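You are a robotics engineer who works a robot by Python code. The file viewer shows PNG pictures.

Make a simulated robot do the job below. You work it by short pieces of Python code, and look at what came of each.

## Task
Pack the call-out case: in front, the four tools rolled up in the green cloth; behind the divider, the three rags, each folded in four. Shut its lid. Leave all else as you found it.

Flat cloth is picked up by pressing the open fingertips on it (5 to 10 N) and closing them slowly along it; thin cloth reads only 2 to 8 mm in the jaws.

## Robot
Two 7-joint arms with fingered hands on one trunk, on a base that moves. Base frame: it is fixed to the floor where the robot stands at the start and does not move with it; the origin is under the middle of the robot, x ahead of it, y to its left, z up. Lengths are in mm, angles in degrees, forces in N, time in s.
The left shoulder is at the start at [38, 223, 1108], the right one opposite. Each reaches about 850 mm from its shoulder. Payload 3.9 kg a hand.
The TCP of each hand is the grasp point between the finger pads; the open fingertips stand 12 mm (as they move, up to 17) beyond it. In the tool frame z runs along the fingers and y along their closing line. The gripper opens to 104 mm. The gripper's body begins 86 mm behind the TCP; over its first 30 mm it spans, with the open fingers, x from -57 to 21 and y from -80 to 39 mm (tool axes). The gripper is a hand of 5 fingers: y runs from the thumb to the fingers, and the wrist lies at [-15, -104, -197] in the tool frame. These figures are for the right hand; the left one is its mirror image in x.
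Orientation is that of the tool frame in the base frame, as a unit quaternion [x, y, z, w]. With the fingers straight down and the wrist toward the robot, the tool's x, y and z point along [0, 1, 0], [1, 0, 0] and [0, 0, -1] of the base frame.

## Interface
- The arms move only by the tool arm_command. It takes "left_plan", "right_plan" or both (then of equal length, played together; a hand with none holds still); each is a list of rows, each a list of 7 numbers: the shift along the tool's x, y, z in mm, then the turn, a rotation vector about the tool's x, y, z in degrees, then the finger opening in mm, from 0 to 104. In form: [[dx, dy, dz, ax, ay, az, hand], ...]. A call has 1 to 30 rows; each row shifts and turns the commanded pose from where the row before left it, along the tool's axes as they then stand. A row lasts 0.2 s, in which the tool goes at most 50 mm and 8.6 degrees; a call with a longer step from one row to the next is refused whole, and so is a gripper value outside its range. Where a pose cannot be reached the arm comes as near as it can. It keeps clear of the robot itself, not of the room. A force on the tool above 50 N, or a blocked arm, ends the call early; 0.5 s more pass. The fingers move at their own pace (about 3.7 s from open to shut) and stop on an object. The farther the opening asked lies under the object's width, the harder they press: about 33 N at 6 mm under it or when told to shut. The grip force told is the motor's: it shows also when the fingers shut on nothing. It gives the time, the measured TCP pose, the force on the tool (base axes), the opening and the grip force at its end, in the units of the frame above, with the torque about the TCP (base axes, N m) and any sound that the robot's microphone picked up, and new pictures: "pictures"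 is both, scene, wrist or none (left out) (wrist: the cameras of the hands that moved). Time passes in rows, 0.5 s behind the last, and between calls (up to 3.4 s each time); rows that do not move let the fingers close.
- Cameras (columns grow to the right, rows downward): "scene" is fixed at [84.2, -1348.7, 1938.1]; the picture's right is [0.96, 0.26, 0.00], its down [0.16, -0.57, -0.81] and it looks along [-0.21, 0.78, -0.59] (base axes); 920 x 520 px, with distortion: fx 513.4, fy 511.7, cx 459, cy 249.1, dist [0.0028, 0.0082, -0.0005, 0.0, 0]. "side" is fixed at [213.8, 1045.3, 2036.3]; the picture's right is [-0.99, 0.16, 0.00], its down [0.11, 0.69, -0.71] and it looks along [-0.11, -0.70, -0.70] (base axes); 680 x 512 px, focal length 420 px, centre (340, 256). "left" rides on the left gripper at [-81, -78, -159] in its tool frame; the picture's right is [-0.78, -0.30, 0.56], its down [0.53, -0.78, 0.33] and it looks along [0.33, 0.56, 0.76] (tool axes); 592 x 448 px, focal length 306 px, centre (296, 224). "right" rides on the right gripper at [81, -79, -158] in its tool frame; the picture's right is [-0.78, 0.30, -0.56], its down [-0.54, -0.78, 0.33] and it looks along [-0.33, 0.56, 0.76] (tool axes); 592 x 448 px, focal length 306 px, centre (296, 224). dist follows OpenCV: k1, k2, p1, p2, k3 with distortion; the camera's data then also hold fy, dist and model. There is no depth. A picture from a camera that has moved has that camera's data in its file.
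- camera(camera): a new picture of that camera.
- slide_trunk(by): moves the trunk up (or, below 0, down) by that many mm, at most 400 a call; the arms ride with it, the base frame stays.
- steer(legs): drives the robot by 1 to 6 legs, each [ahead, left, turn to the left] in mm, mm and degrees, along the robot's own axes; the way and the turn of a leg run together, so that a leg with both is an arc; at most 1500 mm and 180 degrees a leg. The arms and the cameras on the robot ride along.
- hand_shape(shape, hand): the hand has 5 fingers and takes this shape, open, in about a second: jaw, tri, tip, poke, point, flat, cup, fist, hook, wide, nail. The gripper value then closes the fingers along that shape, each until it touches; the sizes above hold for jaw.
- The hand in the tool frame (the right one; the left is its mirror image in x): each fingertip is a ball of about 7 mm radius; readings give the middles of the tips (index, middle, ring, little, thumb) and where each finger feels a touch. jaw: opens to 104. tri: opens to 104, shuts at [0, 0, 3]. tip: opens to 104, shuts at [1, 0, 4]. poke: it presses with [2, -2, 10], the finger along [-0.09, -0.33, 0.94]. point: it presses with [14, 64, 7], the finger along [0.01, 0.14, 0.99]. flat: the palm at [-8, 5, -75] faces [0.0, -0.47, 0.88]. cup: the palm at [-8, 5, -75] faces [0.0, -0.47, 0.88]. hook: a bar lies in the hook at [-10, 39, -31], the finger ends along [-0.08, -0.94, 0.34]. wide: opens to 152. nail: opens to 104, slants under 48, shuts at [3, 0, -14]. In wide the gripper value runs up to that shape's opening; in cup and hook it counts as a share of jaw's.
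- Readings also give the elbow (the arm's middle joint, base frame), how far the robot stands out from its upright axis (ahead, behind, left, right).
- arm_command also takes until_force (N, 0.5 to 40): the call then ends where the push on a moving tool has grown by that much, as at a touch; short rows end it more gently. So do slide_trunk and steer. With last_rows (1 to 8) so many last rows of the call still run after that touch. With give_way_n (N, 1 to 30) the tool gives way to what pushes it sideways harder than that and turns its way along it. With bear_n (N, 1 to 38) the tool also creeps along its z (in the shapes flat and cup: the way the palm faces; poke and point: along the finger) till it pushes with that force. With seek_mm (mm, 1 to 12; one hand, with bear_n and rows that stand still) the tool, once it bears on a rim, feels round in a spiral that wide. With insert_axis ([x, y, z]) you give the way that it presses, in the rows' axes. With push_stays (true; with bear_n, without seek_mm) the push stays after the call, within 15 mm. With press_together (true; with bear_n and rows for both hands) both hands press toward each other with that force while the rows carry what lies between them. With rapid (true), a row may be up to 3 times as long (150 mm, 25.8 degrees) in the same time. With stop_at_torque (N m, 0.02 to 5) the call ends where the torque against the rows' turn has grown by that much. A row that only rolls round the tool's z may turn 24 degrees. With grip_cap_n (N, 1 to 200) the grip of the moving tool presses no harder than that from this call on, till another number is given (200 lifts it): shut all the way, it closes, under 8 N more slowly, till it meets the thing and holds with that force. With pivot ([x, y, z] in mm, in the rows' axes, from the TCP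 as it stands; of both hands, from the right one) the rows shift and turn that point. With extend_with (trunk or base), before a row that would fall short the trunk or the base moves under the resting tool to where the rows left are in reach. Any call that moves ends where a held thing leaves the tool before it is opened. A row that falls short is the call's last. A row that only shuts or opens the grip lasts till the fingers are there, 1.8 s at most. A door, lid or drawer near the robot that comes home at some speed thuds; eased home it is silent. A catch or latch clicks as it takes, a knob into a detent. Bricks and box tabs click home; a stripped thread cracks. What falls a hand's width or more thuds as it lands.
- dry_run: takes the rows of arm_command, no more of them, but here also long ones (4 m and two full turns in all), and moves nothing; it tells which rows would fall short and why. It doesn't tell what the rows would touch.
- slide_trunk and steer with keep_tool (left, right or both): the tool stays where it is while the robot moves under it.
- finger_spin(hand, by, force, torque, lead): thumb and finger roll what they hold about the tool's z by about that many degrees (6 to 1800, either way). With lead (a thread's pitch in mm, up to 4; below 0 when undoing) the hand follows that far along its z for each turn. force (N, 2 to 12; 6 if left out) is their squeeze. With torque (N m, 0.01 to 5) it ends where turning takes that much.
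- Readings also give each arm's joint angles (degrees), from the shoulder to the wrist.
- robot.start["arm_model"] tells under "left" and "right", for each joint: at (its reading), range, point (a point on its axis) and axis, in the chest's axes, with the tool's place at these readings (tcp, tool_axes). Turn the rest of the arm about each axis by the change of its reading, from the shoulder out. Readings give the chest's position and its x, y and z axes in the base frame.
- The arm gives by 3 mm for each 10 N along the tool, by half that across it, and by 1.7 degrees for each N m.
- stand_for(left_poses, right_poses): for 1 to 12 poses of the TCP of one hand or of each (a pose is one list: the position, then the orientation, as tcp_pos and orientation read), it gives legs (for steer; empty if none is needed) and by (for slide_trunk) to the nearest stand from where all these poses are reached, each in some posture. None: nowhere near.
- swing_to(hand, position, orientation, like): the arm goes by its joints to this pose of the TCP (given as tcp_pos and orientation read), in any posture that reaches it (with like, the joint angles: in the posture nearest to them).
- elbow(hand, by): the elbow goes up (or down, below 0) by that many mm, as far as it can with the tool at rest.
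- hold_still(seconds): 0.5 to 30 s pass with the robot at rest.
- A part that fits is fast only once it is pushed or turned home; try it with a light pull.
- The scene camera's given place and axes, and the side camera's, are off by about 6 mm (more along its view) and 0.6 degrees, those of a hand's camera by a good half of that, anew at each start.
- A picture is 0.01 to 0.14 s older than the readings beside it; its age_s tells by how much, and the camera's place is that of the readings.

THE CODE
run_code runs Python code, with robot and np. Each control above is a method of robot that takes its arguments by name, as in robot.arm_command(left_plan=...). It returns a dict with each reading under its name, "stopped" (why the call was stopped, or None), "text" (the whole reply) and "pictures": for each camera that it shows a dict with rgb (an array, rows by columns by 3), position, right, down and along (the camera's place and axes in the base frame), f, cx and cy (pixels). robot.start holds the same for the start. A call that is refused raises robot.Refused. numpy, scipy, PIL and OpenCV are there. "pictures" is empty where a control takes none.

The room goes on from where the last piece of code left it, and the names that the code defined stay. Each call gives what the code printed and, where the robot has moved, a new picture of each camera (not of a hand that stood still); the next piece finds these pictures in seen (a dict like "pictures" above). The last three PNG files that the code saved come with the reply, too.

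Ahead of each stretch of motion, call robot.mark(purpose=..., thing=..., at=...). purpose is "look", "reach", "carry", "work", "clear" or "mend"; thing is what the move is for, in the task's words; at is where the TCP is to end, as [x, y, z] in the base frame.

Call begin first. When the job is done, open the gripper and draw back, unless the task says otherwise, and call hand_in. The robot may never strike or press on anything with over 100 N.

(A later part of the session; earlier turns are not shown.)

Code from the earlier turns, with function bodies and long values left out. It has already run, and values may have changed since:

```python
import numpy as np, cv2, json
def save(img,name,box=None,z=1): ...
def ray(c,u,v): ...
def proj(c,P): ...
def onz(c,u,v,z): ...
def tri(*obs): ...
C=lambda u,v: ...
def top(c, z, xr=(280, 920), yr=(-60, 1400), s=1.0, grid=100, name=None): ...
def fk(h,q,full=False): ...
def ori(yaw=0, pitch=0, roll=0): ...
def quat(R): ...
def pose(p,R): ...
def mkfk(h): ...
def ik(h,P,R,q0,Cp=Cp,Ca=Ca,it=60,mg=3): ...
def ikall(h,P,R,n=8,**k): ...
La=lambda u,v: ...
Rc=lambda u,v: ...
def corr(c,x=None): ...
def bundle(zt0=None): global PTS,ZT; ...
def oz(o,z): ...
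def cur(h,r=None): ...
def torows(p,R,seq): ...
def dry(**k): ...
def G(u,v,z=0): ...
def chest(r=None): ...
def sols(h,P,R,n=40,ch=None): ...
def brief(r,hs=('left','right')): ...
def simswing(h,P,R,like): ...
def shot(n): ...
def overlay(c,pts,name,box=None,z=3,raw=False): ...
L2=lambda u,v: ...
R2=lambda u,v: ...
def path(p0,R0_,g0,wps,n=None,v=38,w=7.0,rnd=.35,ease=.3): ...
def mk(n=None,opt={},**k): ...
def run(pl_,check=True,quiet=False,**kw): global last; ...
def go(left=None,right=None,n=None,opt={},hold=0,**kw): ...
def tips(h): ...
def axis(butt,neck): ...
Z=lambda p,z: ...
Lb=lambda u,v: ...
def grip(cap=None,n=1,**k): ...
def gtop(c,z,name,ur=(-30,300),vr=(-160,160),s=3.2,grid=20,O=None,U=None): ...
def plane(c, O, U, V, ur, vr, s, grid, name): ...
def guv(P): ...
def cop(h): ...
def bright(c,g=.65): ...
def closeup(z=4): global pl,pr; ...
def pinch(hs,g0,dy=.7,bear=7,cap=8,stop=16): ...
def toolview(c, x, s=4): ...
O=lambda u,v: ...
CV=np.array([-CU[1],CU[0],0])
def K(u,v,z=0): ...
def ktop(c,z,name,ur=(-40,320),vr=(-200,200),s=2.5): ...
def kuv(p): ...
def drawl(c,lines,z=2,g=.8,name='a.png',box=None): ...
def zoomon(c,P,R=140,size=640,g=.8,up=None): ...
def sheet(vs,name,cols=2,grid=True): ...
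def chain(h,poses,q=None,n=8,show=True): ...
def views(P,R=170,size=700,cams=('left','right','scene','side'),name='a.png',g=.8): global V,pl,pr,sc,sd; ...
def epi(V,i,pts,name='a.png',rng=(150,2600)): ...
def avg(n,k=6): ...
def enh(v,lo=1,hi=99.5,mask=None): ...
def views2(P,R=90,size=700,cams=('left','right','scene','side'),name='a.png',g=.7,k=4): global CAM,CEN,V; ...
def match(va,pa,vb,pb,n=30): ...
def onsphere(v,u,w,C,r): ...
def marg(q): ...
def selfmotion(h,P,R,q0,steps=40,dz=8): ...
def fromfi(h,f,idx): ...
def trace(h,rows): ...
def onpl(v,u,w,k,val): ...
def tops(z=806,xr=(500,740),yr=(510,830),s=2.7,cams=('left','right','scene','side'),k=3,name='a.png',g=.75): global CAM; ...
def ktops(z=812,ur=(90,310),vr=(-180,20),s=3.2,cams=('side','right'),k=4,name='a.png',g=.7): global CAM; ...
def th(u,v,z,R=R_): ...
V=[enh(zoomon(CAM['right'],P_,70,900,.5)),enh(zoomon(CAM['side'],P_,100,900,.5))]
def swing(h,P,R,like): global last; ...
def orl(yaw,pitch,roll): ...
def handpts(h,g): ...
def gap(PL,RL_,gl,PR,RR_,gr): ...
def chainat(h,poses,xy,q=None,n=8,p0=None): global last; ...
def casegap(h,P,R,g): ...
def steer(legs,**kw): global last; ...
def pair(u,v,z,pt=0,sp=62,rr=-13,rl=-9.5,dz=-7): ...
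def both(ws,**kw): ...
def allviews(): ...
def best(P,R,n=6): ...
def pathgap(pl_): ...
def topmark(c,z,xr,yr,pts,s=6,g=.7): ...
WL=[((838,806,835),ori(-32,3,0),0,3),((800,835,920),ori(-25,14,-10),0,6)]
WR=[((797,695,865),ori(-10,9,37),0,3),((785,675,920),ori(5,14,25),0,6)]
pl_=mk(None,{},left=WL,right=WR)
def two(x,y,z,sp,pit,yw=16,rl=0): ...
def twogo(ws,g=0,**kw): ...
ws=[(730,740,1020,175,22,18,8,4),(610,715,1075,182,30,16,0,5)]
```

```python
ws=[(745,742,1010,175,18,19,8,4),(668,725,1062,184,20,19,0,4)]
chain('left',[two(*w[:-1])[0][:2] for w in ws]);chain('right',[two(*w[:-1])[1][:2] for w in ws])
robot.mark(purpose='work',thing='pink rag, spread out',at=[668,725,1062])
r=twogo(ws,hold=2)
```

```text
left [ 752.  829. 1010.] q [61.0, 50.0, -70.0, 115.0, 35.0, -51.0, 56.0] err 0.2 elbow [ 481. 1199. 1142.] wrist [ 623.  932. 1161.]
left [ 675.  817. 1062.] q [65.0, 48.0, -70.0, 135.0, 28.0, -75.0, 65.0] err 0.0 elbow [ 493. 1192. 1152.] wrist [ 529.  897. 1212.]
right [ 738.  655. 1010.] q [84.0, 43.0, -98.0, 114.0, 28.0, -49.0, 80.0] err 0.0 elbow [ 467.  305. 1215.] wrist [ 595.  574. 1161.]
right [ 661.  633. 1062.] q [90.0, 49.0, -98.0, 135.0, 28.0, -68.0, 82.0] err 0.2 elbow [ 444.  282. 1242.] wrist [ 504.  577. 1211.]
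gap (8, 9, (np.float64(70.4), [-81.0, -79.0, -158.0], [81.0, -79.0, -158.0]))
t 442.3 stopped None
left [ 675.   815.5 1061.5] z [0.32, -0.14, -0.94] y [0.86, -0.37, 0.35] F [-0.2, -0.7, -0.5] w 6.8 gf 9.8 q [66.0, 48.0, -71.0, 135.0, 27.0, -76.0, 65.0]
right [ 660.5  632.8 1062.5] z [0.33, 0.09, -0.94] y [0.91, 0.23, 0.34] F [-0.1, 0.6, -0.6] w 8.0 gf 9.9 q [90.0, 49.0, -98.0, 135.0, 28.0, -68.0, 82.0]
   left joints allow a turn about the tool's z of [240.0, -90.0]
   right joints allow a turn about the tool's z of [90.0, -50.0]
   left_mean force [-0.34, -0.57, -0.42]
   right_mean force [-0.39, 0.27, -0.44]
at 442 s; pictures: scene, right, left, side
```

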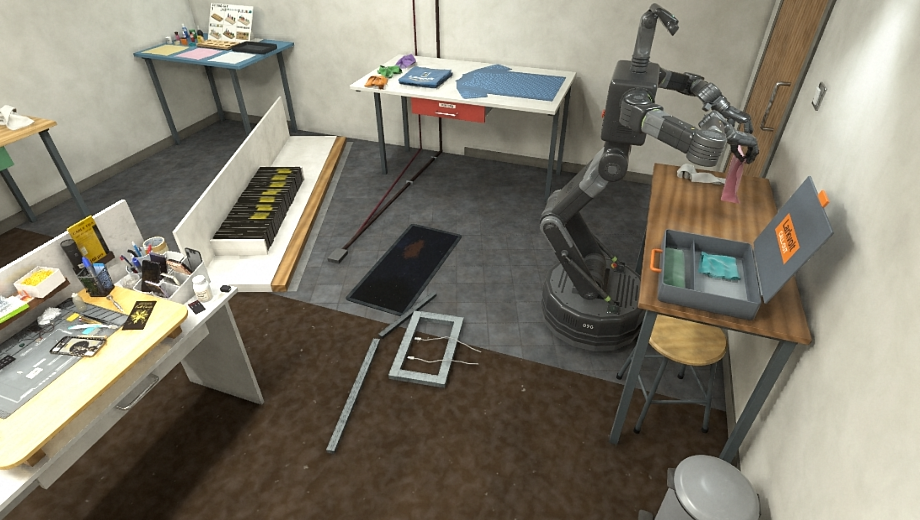

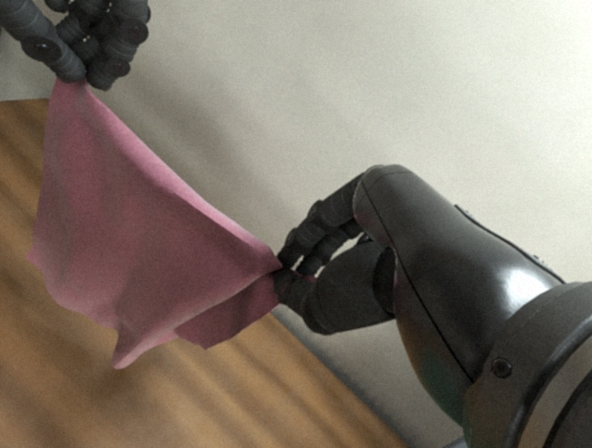

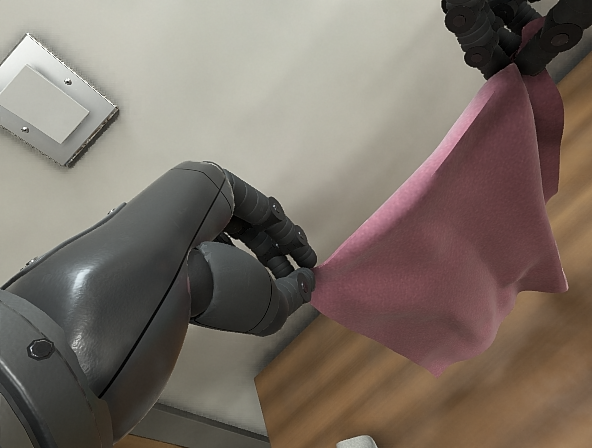

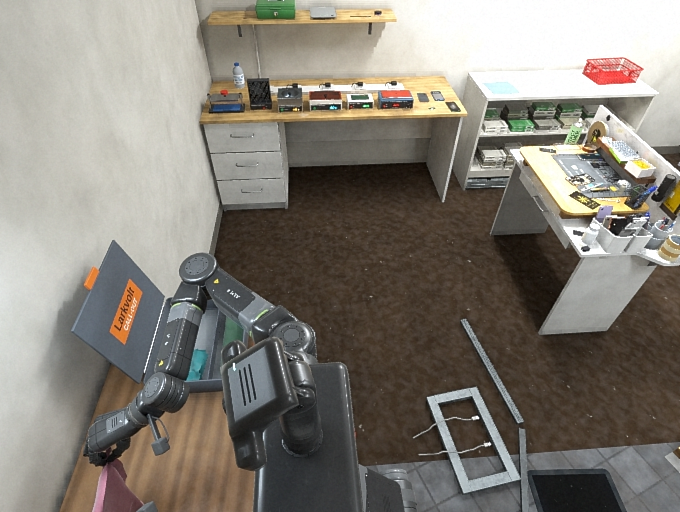

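```python
views2((668,715,950),R=165,size=700,k=4)
```

```text
at 444 s; pictures: a.png
```

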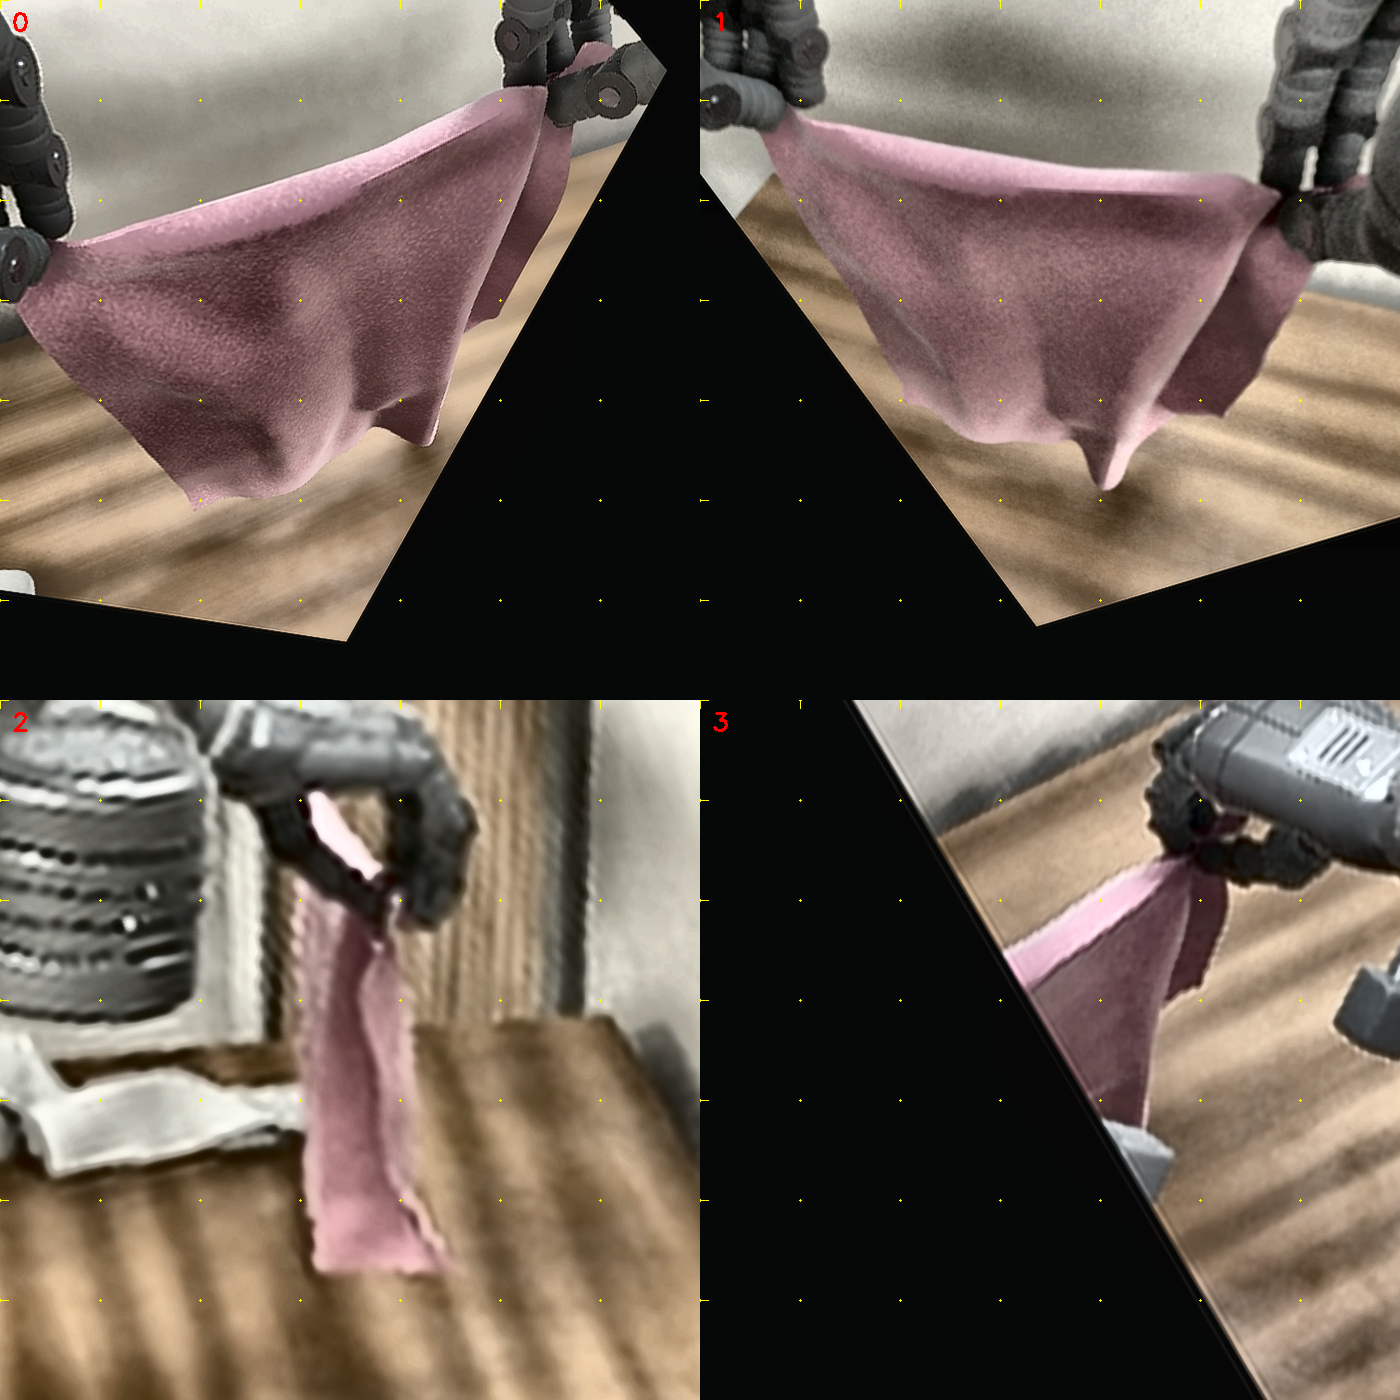

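```python
for nm,a,b in [('BL',(192,508),(203,402)),('BR',(497,317),(525,416)),('pleat',(428,445),(407,488)),('valley',(375,428),(368,438)),('mid',(280,493),(285,441))]:
    P,e=tri((V[0],*a),(V[1],*b));print(nm,np.round(P),kuv(P),e)
print(kuv(cur('left')[0]),kuv(cur('right')[0]))
for rl,yw in [(-20,19),(-25,30),(-30,40),(-30,50)]:
    a,b=two(668,725,1062,196,20,19,0)
    Rr=ori(-4.5+yw,20,rl);print(rl,yw,gap(a[0],a[1],6,b[0],Rr,8));chain('right',[(b[0],Rr)])
```

```text
BL [678. 813. 846.] [238.3 639.1  46. ] [1.0, 1.0]
BR [662. 628. 928.] [237.3 453.1 128.2] [0.5, 0.5]
pleat [642. 676. 857.] [213.8 499.8  57.2] [0.6, 0.6]
valley [660. 703. 874.] [229.6 527.7  73.8] [0.7, 0.7]
mid [677. 762. 810.] [241.2 587.9  10.5] [0.1, 0.1]
[235.4 640.9 261.5] [235.3 457.7 262.5]
-20 19 (np.float64(39.5), [-81.0, -79.0, -158.0], [81.0, -79.0, -158.0])
right [ 660.  627. 1062.] q [93.0, 35.0, -102.0, 134.0, 25.0, -93.0, 81.0] err 0.3 elbow [ 497.  339. 1256.] wrist [ 489.  638. 1205.]
-25 30 (np.float64(63.7), [-81.0, -79.0, -158.0], [81.0, -79.0, -158.0])
right [ 660.  627. 1062.] q [94.0, 39.0, -105.0, 136.0, 21.0, -86.0, 73.0] err 0.3 elbow [ 484.  323. 1258.] wrist [ 485.  621. 1200.]
-30 40 (np.float64(89.0), [-81.0, -79.0, -158.0], [81.0, -79.0, -158.0])
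right [ 660.  627. 1062.] q [94.0, 42.0, -107.0, 138.0, 17.0, -79.0, 66.0] err 0.2 elbow [ 471.  309. 1258.] wrist [ 481.  605. 1194.]
-30 50 (np.float64(118.3), [-81.0, -79.0, -158.0], [81.0, -79.0, -158.0])
right [ 660.  627. 1062.] q [95.0, 49.0, -107.0, 138.0, 15.0, -64.0, 58.0] err 0.2 elbow [ 443.  281. 1257.] wrist [ 488.  574. 1194.]
at 444 s; pictures: none, as the robot has not moved
```

```python
c_=np.array([668,725,1062.])
PLn,RLn=c_+CV*94+[0,0,4],ori(-4.5-26,20,12);PRn,RRn=c_-CV*94+[0,0,-6],ori(-4.5+28,20,-28)
print(gap(PLn,RLn,6,PRn,RRn,8))
r=go(left=[(PLn,RLn,0)],right=[(PRn,RRn,0)],n=6,hold=3)
```

```text
(np.float64(33.1), [-81.0, -79.0, -158.0], [81.0, -79.0, -158.0])
t 446.1 stopped None
left [ 675.4  818.6 1065.6] z [0.39, 0.01, -0.92] y [0.81, -0.47, 0.34] F [-0.2, -1.3, -0.5] w 5.6 gf 10.2 q [69.0, 45.0, -74.0, 136.0, 24.0, -81.0, 58.0]
right [ 661.   632.  1056.2] z [0.46, -0.31, -0.83] y [0.86, 0.37, 0.34] F [-0.1, 0.9, -0.4] w 8.0 gf 9.8 q [93.0, 34.0, -105.0, 135.0, 20.0, -93.0, 74.0]
   left joints allow a turn about the tool's z of [240.0, -40.0]
   right joints allow a turn about the tool's z of [30.0, -230.0]
   left_mean force [-0.28, -1.15, -0.39]
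   right_mean force [0.0, 0.87, -0.3]
at 446 s; pictures: scene, right, left, side
```

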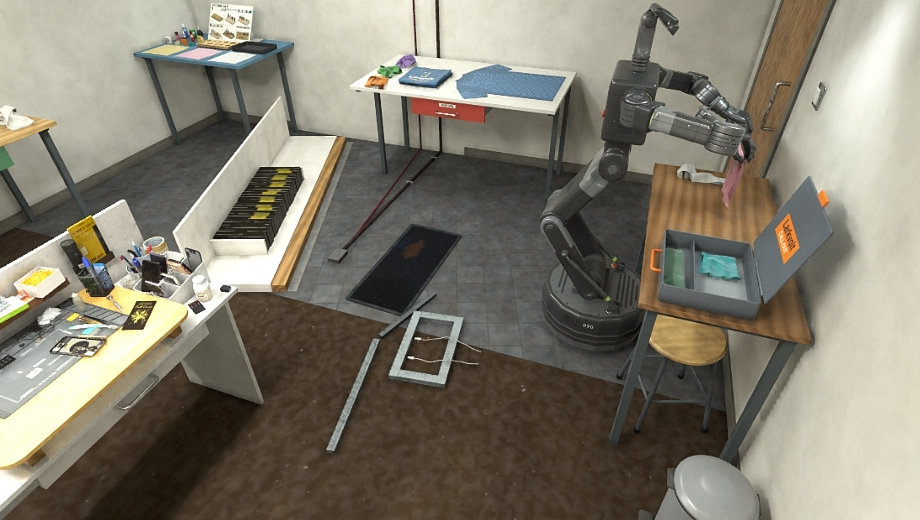

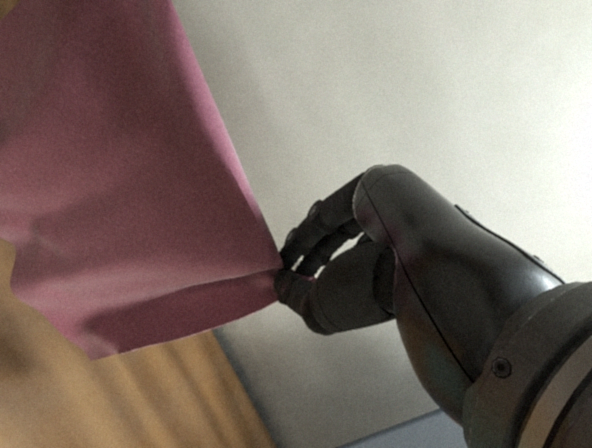

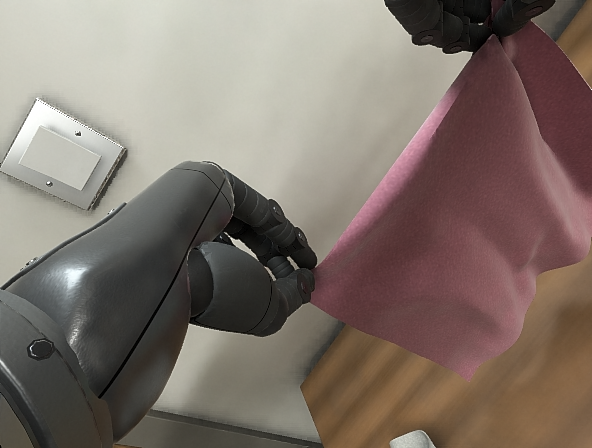

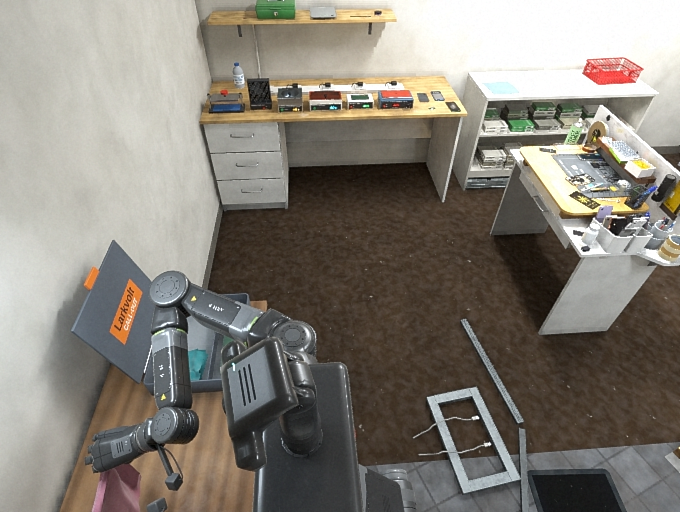

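```python
views2((668,715,950),R=165,size=700,k=4)
```

```text
at 447 s; pictures: a.png
```

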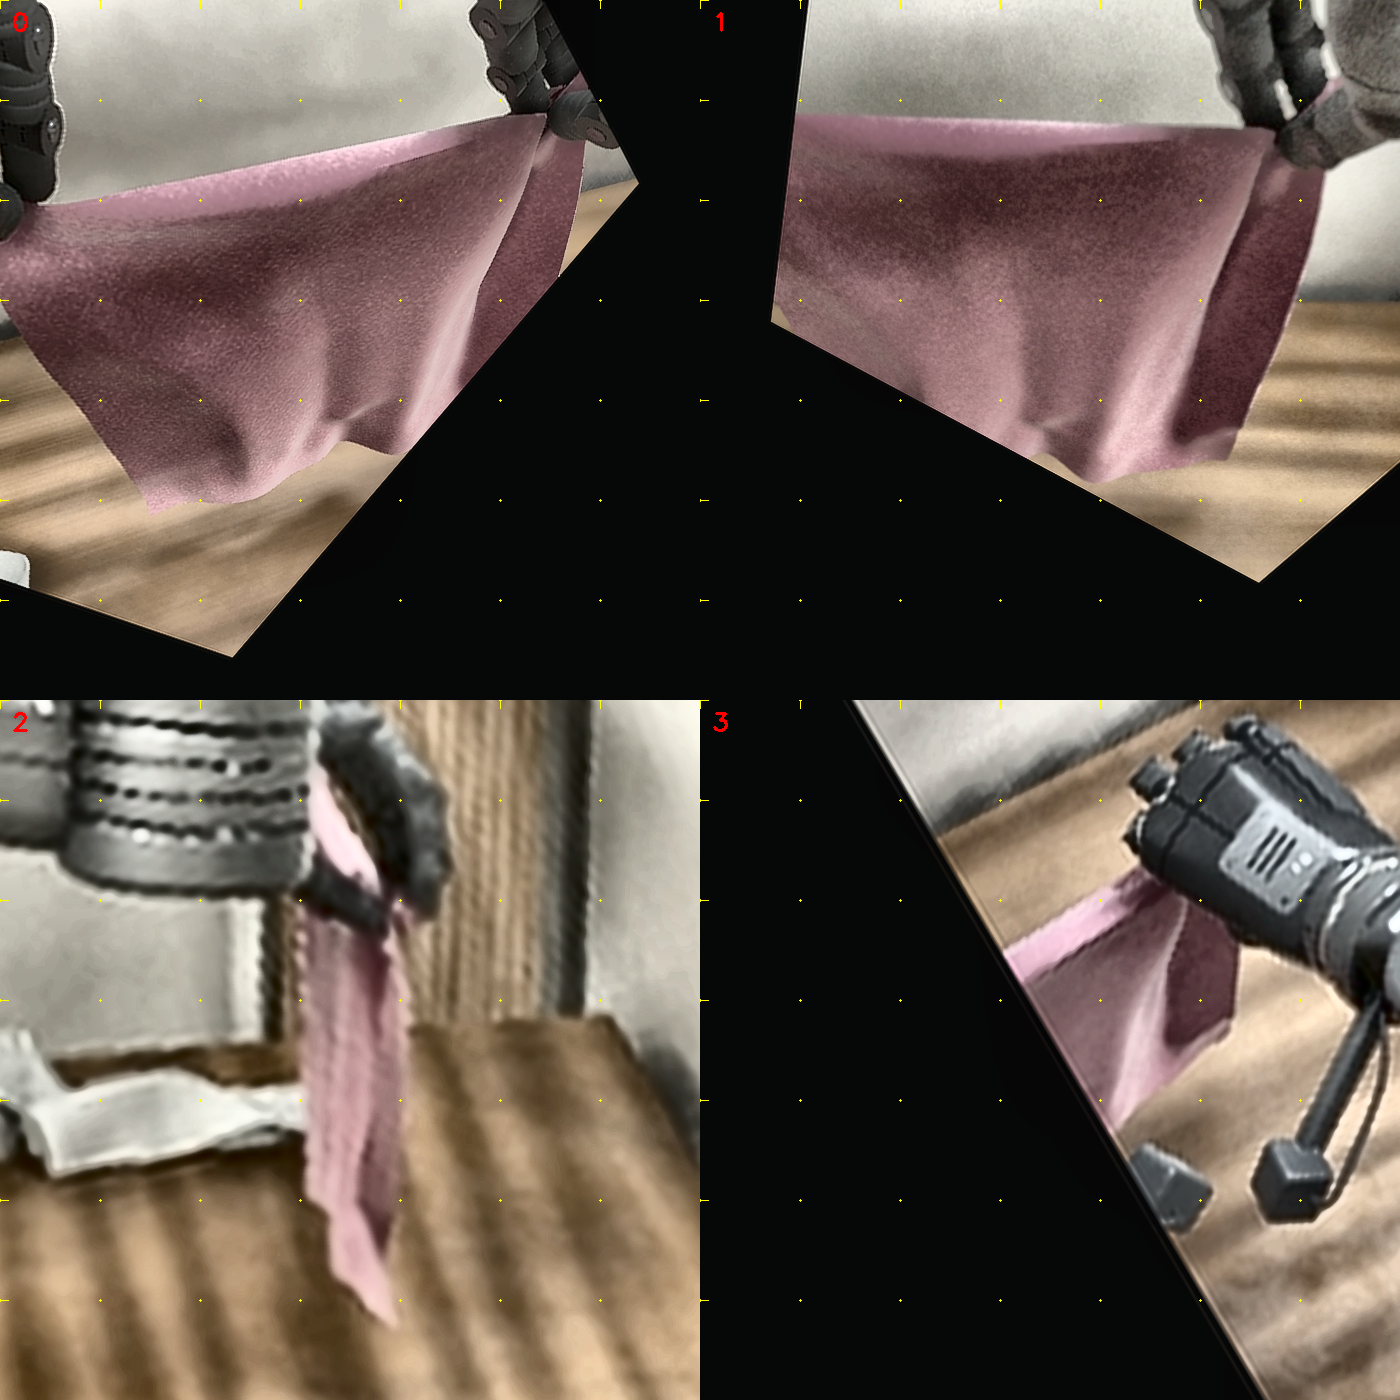

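```python
def two2(u,v,z,sp=187,pit=20,yl=26,yr=28,rl=12,rr=-28,dz=8):
    c=K(u,v,z)
    return (c+CV*sp/2+[0,0,dz/2],ori(-4.5-yl,pit,rl),0),(c-CV*sp/2-[0,0,dz/2],ori(-4.5+yr,pit,rr),0)
def go2(ws,g=0,hold=0,check_only=False,**kw):
    L_=[];R2_=[]
    for w,n in ws:
        a,b=two2(**w) if isinstance(w,dict) else two2(*w);L_.append(a[:2]+(g,n));R2_.append(b[:2]+(g,n))
    pl_=mk(None,{},left=L_,right=R2_);print('gap',pathgap(pl_))
    if check_only:
        chain('left',[x[:2] for x in L_]);chain('right',[x[:2] for x in R2_]);return
    for k in pl_:pl_[k]+=[[0]*6+[g]]*hold
    return run(pl_,**kw)
print(kuv(cur('left')[0]),kuv(cur('right')[0]))
w1=[((335,549,248,187,20),5),((352,549,222,187,20),3)]
w2=[((340,549,200,187,18),2),((300,549,185,187,16),3),((207,549,108,187,10),7)]
go2(w1+w2+[((240,549,70,187,8),3),((292,549,24,187,5),4)],check_only=True)
```

```text
[235.6 644.1 265.6] [235.9 456.9 256.2]
gap (29, 30, (np.float64(16.4), [-81.0, -79.0, -158.0], [81.0, -79.0, -158.0]))
left [ 774.  809. 1052.] q [70.0, 40.0, -75.0, 115.0, 27.0, -67.0, 50.0] err 0.2 elbow [ 524. 1156. 1162.] wrist [ 618.  871. 1200.]
left [ 791.  808. 1026.] q [68.0, 39.0, -76.0, 110.0, 24.0, -63.0, 50.0] err 0.0 elbow [ 524. 1150. 1151.] wrist [ 636.  869. 1174.]
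left [ 779.  809. 1004.] q [66.0, 39.0, -77.0, 111.0, 23.0, -63.0, 51.0] err 0.0 elbow [ 521. 1150. 1143.] wrist [ 628.  867. 1158.]
left [739. 812. 989.] q [64.0, 41.0, -78.0, 118.0, 21.0, -68.0, 53.0] err 0.0 elbow [ 512. 1159. 1135.] wrist [ 593.  868. 1149.]
left [647. 819. 912.] q [54.0, 42.0, -85.0, 127.0, 11.0, -75.0, 60.0] err 0.3 elbow [ 484. 1167. 1097.] wrist [ 515.  866. 1087.]
left [680. 817. 874.] q [54.0, 40.0, -85.0, 116.0, 12.0, -68.0, 58.0] err 0.1 elbow [ 489. 1154. 1089.] wrist [ 554.  860. 1054.]
left [732. 813. 828.] q [55.0, 34.0, -86.0, 99.0, 16.0, -58.0, 54.0] err 0.2 elbow [ 504. 1126. 1082.] wrist [ 614.  852. 1014.]
right [ 760.  623. 1044.] q [92.0, 33.0, -106.0, 116.0, 20.0, -75.0, 68.0] err 0.3 elbow [ 503.  348. 1251.] wrist [ 581.  632. 1179.]
right [ 777.  621. 1018.] q [90.0, 32.0, -107.0, 111.0, 17.0, -72.0, 69.0] err 0.0 elbow [ 507.  354. 1237.] wrist [ 598.  630. 1153.]
right [765. 622. 996.] q [88.0, 31.0, -108.0, 111.0, 17.0, -73.0, 70.0] err 0.0 elbow [ 508.  357. 1228.] wrist [ 591.  633. 1136.]
right [725. 626. 981.] q [86.0, 32.0, -109.0, 117.0, 16.0, -78.0, 71.0] err 0.0 elbow [ 506.  355. 1220.] wrist [ 555.  638. 1126.]
right [632. 633. 904.] q [77.0, 29.0, -116.0, 125.0, 9.0, -89.0, 78.0] err 0.3 elbow [ 505.  369. 1169.] wrist [ 477.  652. 1064.]
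right [665. 630. 866.] q [75.0, 27.0, -117.0, 114.0, 9.0, -81.0, 76.0] err 0.1 elbow [ 507.  377. 1159.] wrist [ 515.  652. 1031.]
right [717. 626. 820.] q [73.0, 23.0, -117.0, 98.0, 13.0, -69.0, 73.0] err 0.2 elbow [ 514.  398. 1146.] wrist [575. 651. 991.]
at 447 s; pictures: none, as the robot has not moved
```

```python
robot.mark(purpose='work',thing='pink rag, first fold',at=K(207,549,108).tolist())
w1=[((335,549,250,187,20),6),((354,549,224,187,20),3.5)]
w2=[((342,549,201,187,18),2.5),((300,549,185,187,16,28,30),3.5),((207,549,110,187,10,30,32),8)]
r=go2(w1+w2)
tops(803,xr=(580,800),yr=(570,870),s=2.2,cams=('left','right'))
```

```text
gap (12, 26, (np.float64(29.7), [-81.0, -79.0, -158.0], [81.0, -79.0, -158.0]))
t 452.6 stopped None
left [646.9 820.1 914.5] z [0.26, 0.08, -0.96] y [0.81, -0.56, 0.17] F [-0.3, -1.7, -0.2] w 5.6 gf 10.5 q [55.0, 44.0, -85.0, 127.0, 13.0, -71.0, 57.0]
right [632.  633.4 905.7] z [0.36, -0.34, -0.87] y [0.87, 0.46, 0.18] F [-0.1, 1.4, -0.1] w 8.0 gf 10.3 q [78.0, 31.0, -117.0, 126.0, 7.0, -86.0, 76.0]
   left joints allow a turn about the tool's z of [250.0, -90.0]
   right joints allow a turn about the tool's z of [40.0, -70.0]
at 453 s; pictures: scene, right, left, side, a.png
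```

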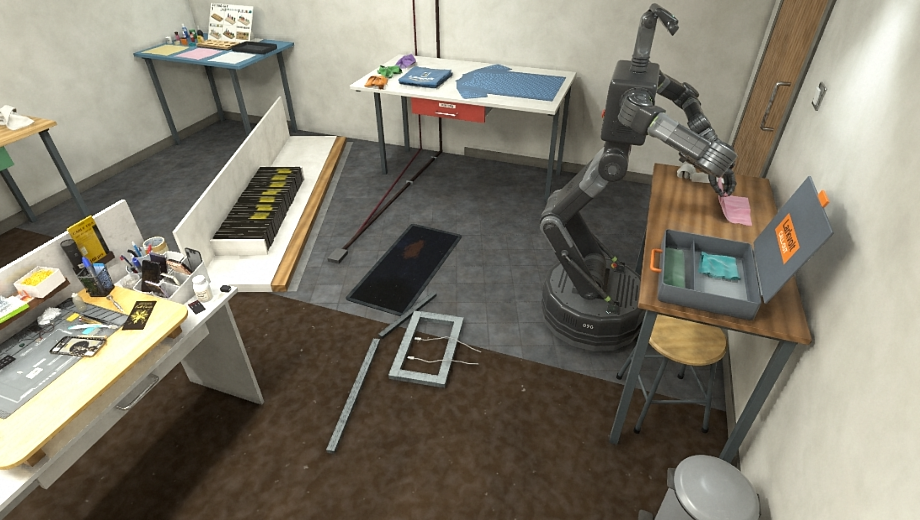

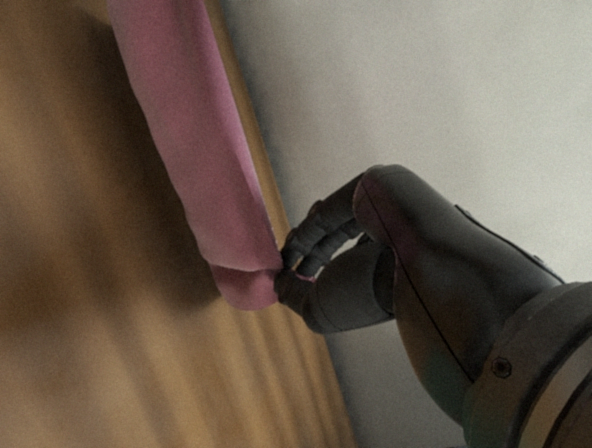

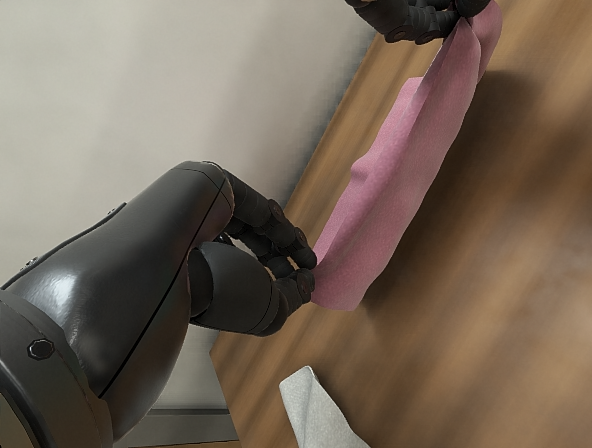

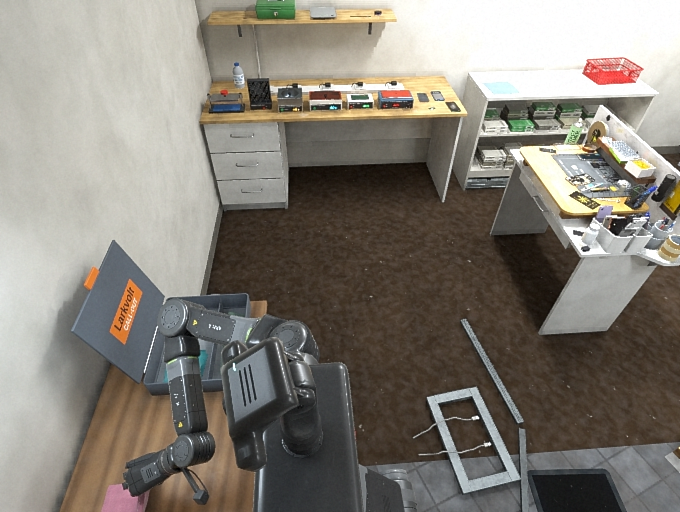

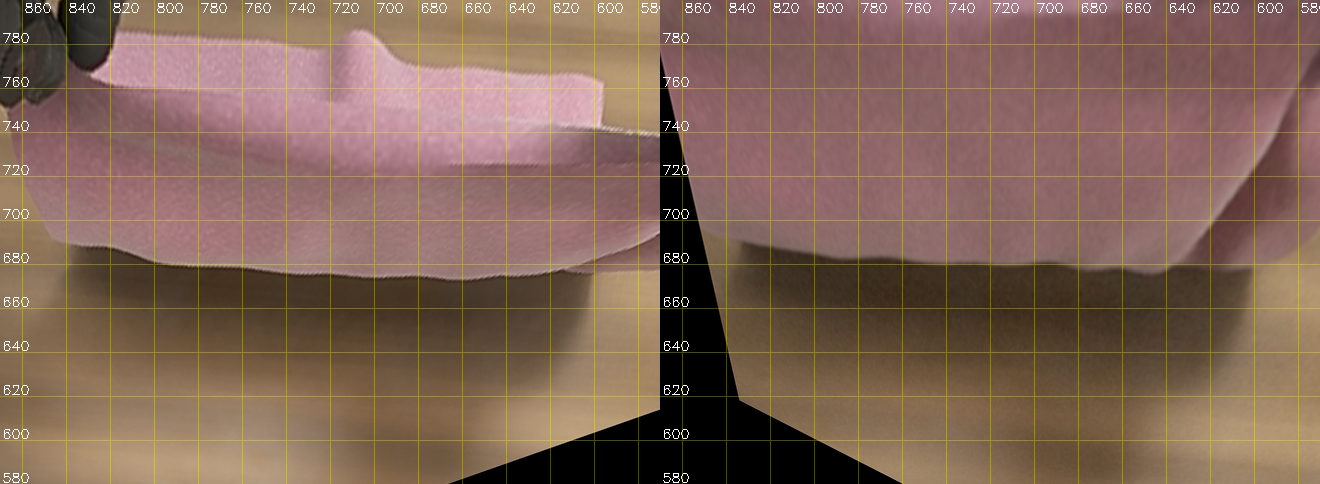

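```python
robot.mark(purpose='work',thing='pink rag, first fold',at=K(313,549,24).tolist())
w=[((222,549,82,186,9,30,32,12,-28,6),2.5),((268,549,56,186,7,32,34,10,-26,4),3.5),((313,549,25,186,4,33,35,8,-22,2),4)]
r=go2(w)
tops(803,xr=(600,820),yr=(570,870),s=2.2,cams=('left','right'))
```

```text
gap (2, 11, (np.float64(35.6), [-81.0, -79.0, -158.0], [81.0, -79.0, -158.0]))
t 455.3 stopped None
left [752.1 810.8 825.4] z [0.14, 0.07, -0.99] y [0.79, -0.61, 0.07] F [-0.3, -0.9, -0.1] w 5.6 gf 9.5 q [58.0, 35.0, -88.0, 93.0, 28.0, -46.0, 43.0]
right [737.8 624.8 823.8] z [0.25, -0.29, -0.92] y [0.86, 0.51, 0.07] F [-0.1, 1.3, -0.2] w 8.0 gf 9.7 q [76.0, 27.0, -116.0, 96.0, 16.0, -53.0, 67.0]
   left joints allow a turn about the tool's z of [30.0, -170.0]
   right joints allow a turn about the tool's z of [110.0, -40.0]
at 455 s; pictures: scene, right, left, side, a.png
```

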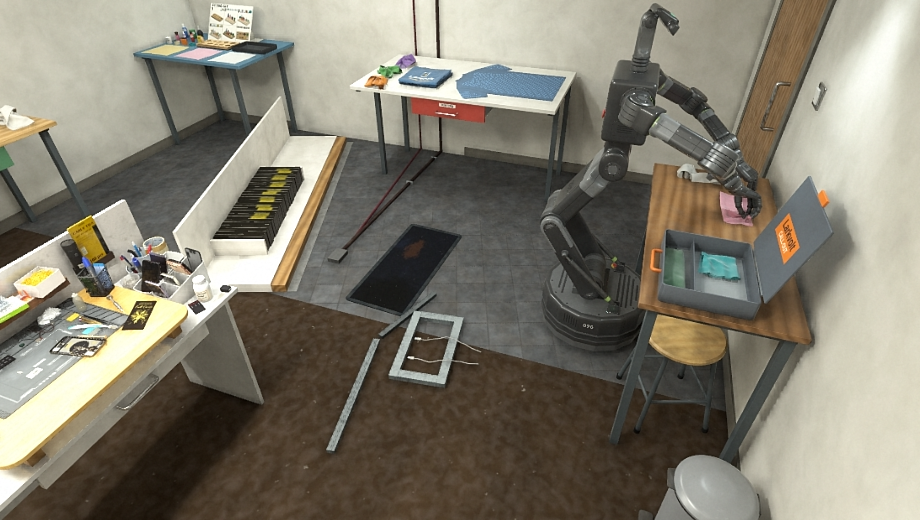

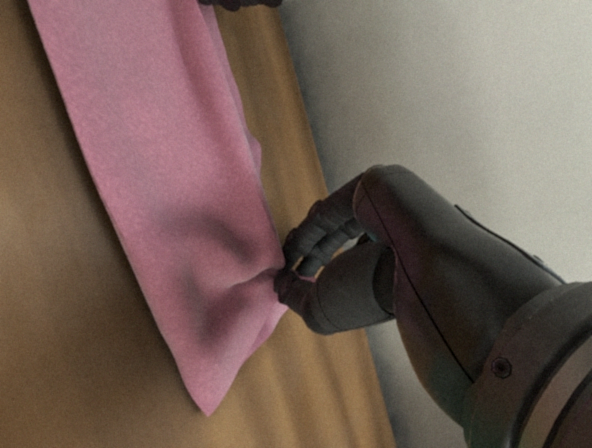

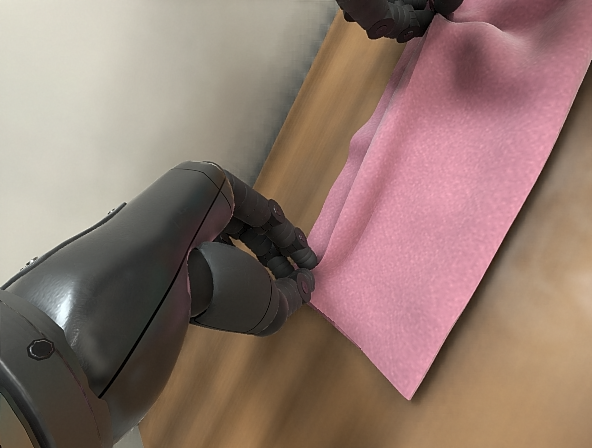

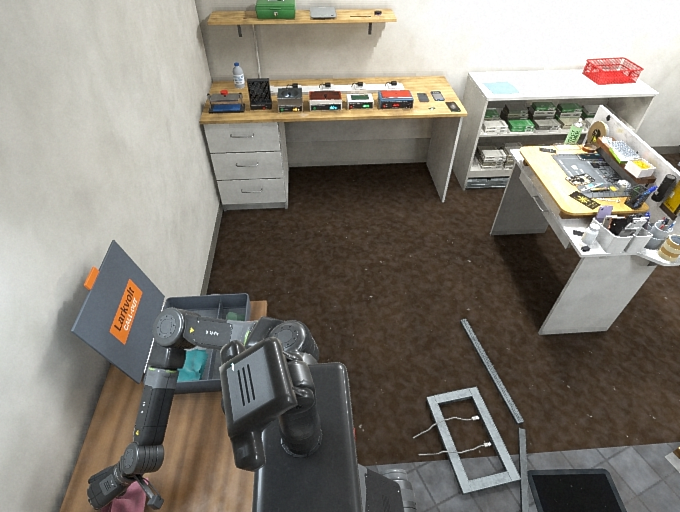

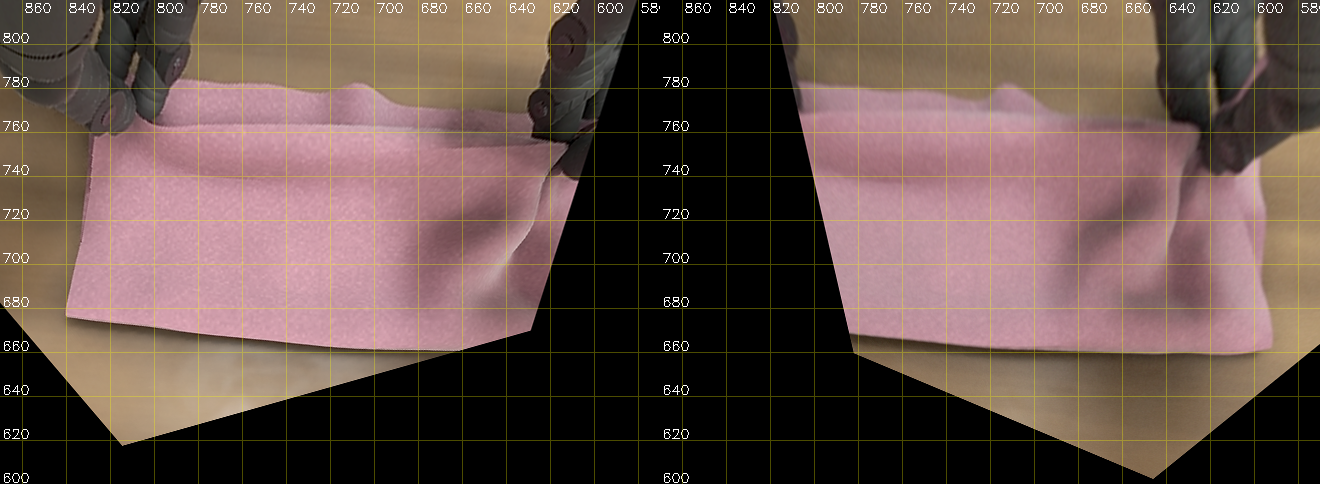

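```python
robot.mark(purpose='clear',thing='pink rag, folded once',at=K(303,549,18).tolist())
r=go2([((303,549,18,186,1.5,30,32,0,-3,0),5)],quiet=True)
r=run({h:[[0,0,0,0,0,0,g] for g in (16,22,28,34,38,38)] for h in ('left','right')},check=False,quiet=True)
r=go2([((306,549,45,190,3,30,32,0,-3,0),2.5),((290,549,120,260,8,45,45,0,0,0),5)],g=40)
tops(803,xr=(620,820),yr=(570,870),s=2.2,cams=('left','right'))
```

```text
gap (0, 6, (np.float64(54.2), [-81.0, -79.0, -158.0], [81.0, -79.0, -158.0]))
gap (0, 9, (np.float64(84.9), [-81.0, -79.0, -158.0], [81.0, -79.0, -158.0]))
t 463.1 stopped None
left [732.1 849.2 919.5] z [0.09, -0.11, -0.99] y [0.65, -0.75, 0.14] F [0.0, -0.8, -0.4] w 40.0 gf 0.0 q [70.0, 50.0, -90.0, 104.0, 61.0, -34.0, 18.0]
right [712.6 590.  920.2] z [0.11, 0.08, -0.99] y [0.76, 0.64, 0.14] F [-0.2, 0.3, -0.3] w 37.6 gf 0.0 q [97.0, 45.0, -126.0, 105.0, 48.0, -18.0, 47.0]
   left joints allow a turn about the tool's z of [10.0, -160.0]
   right joints allow a turn about the tool's z of [160.0, -10.0]
at 463 s; pictures: scene, right, left, side, a.png
```

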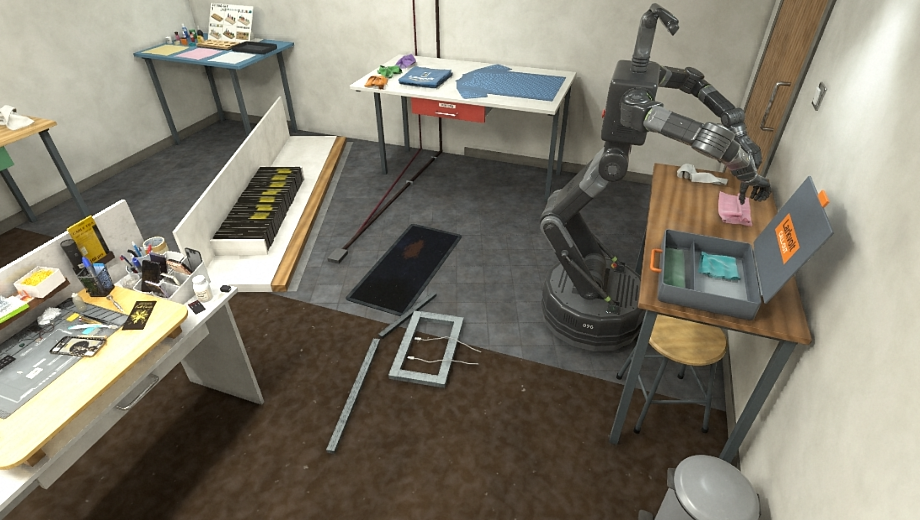

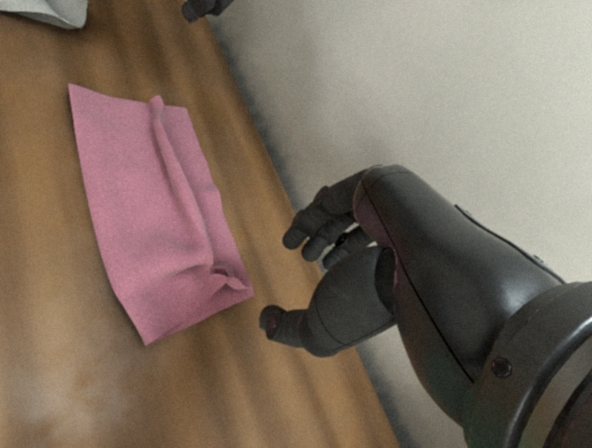

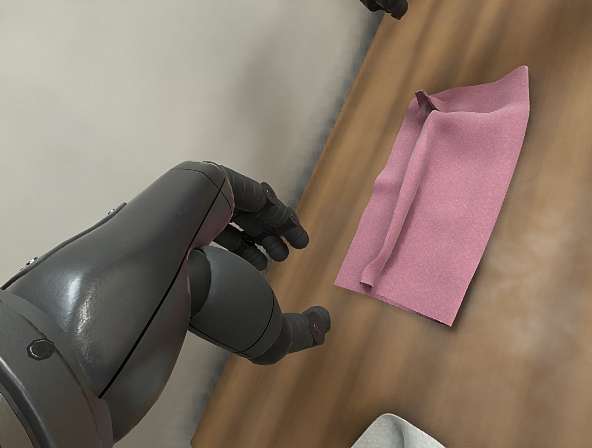

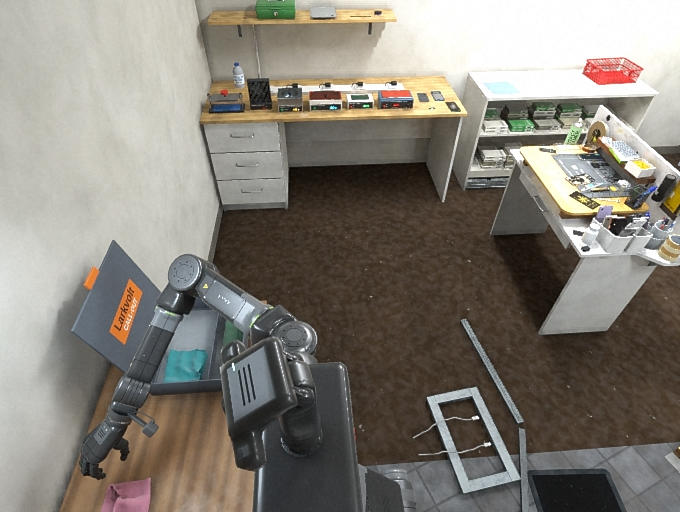

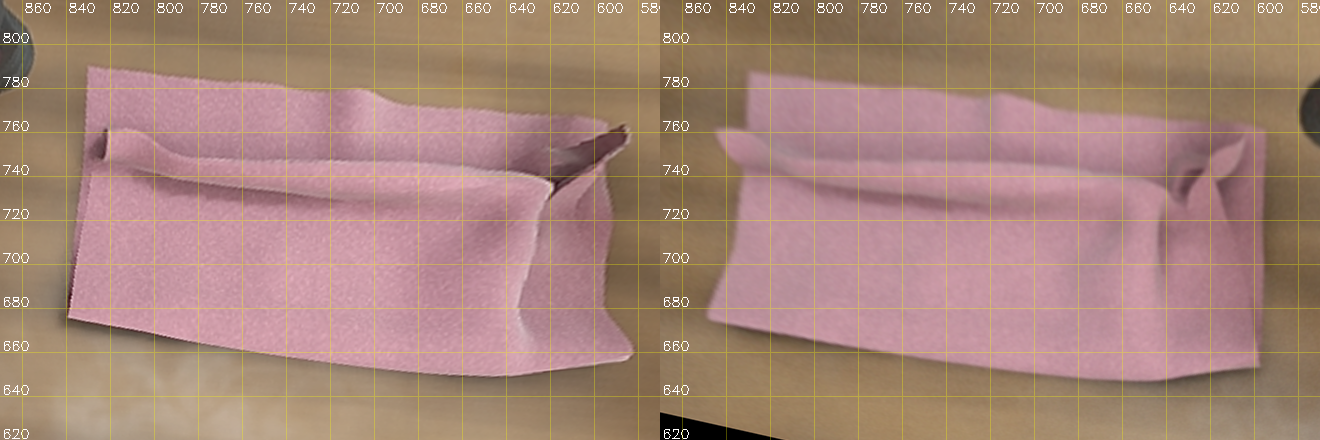

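```python
CAM={c:avg(c,8) for c in ('left','right','scene','side')}
V=[enh(zoomon(CAM['left'],(750,815,808),45,700,.7)),enh(zoomon(CAM['right'],(742,620,808),45,700,.7)),enh(zoomon(CAM['left'],(742,620,808),45,700,.7)),enh(zoomon(CAM['right'],(750,815,808),45,700,.7))]
sheet(V,'a.png')
```

```text
at 463 s; pictures: a.png
```

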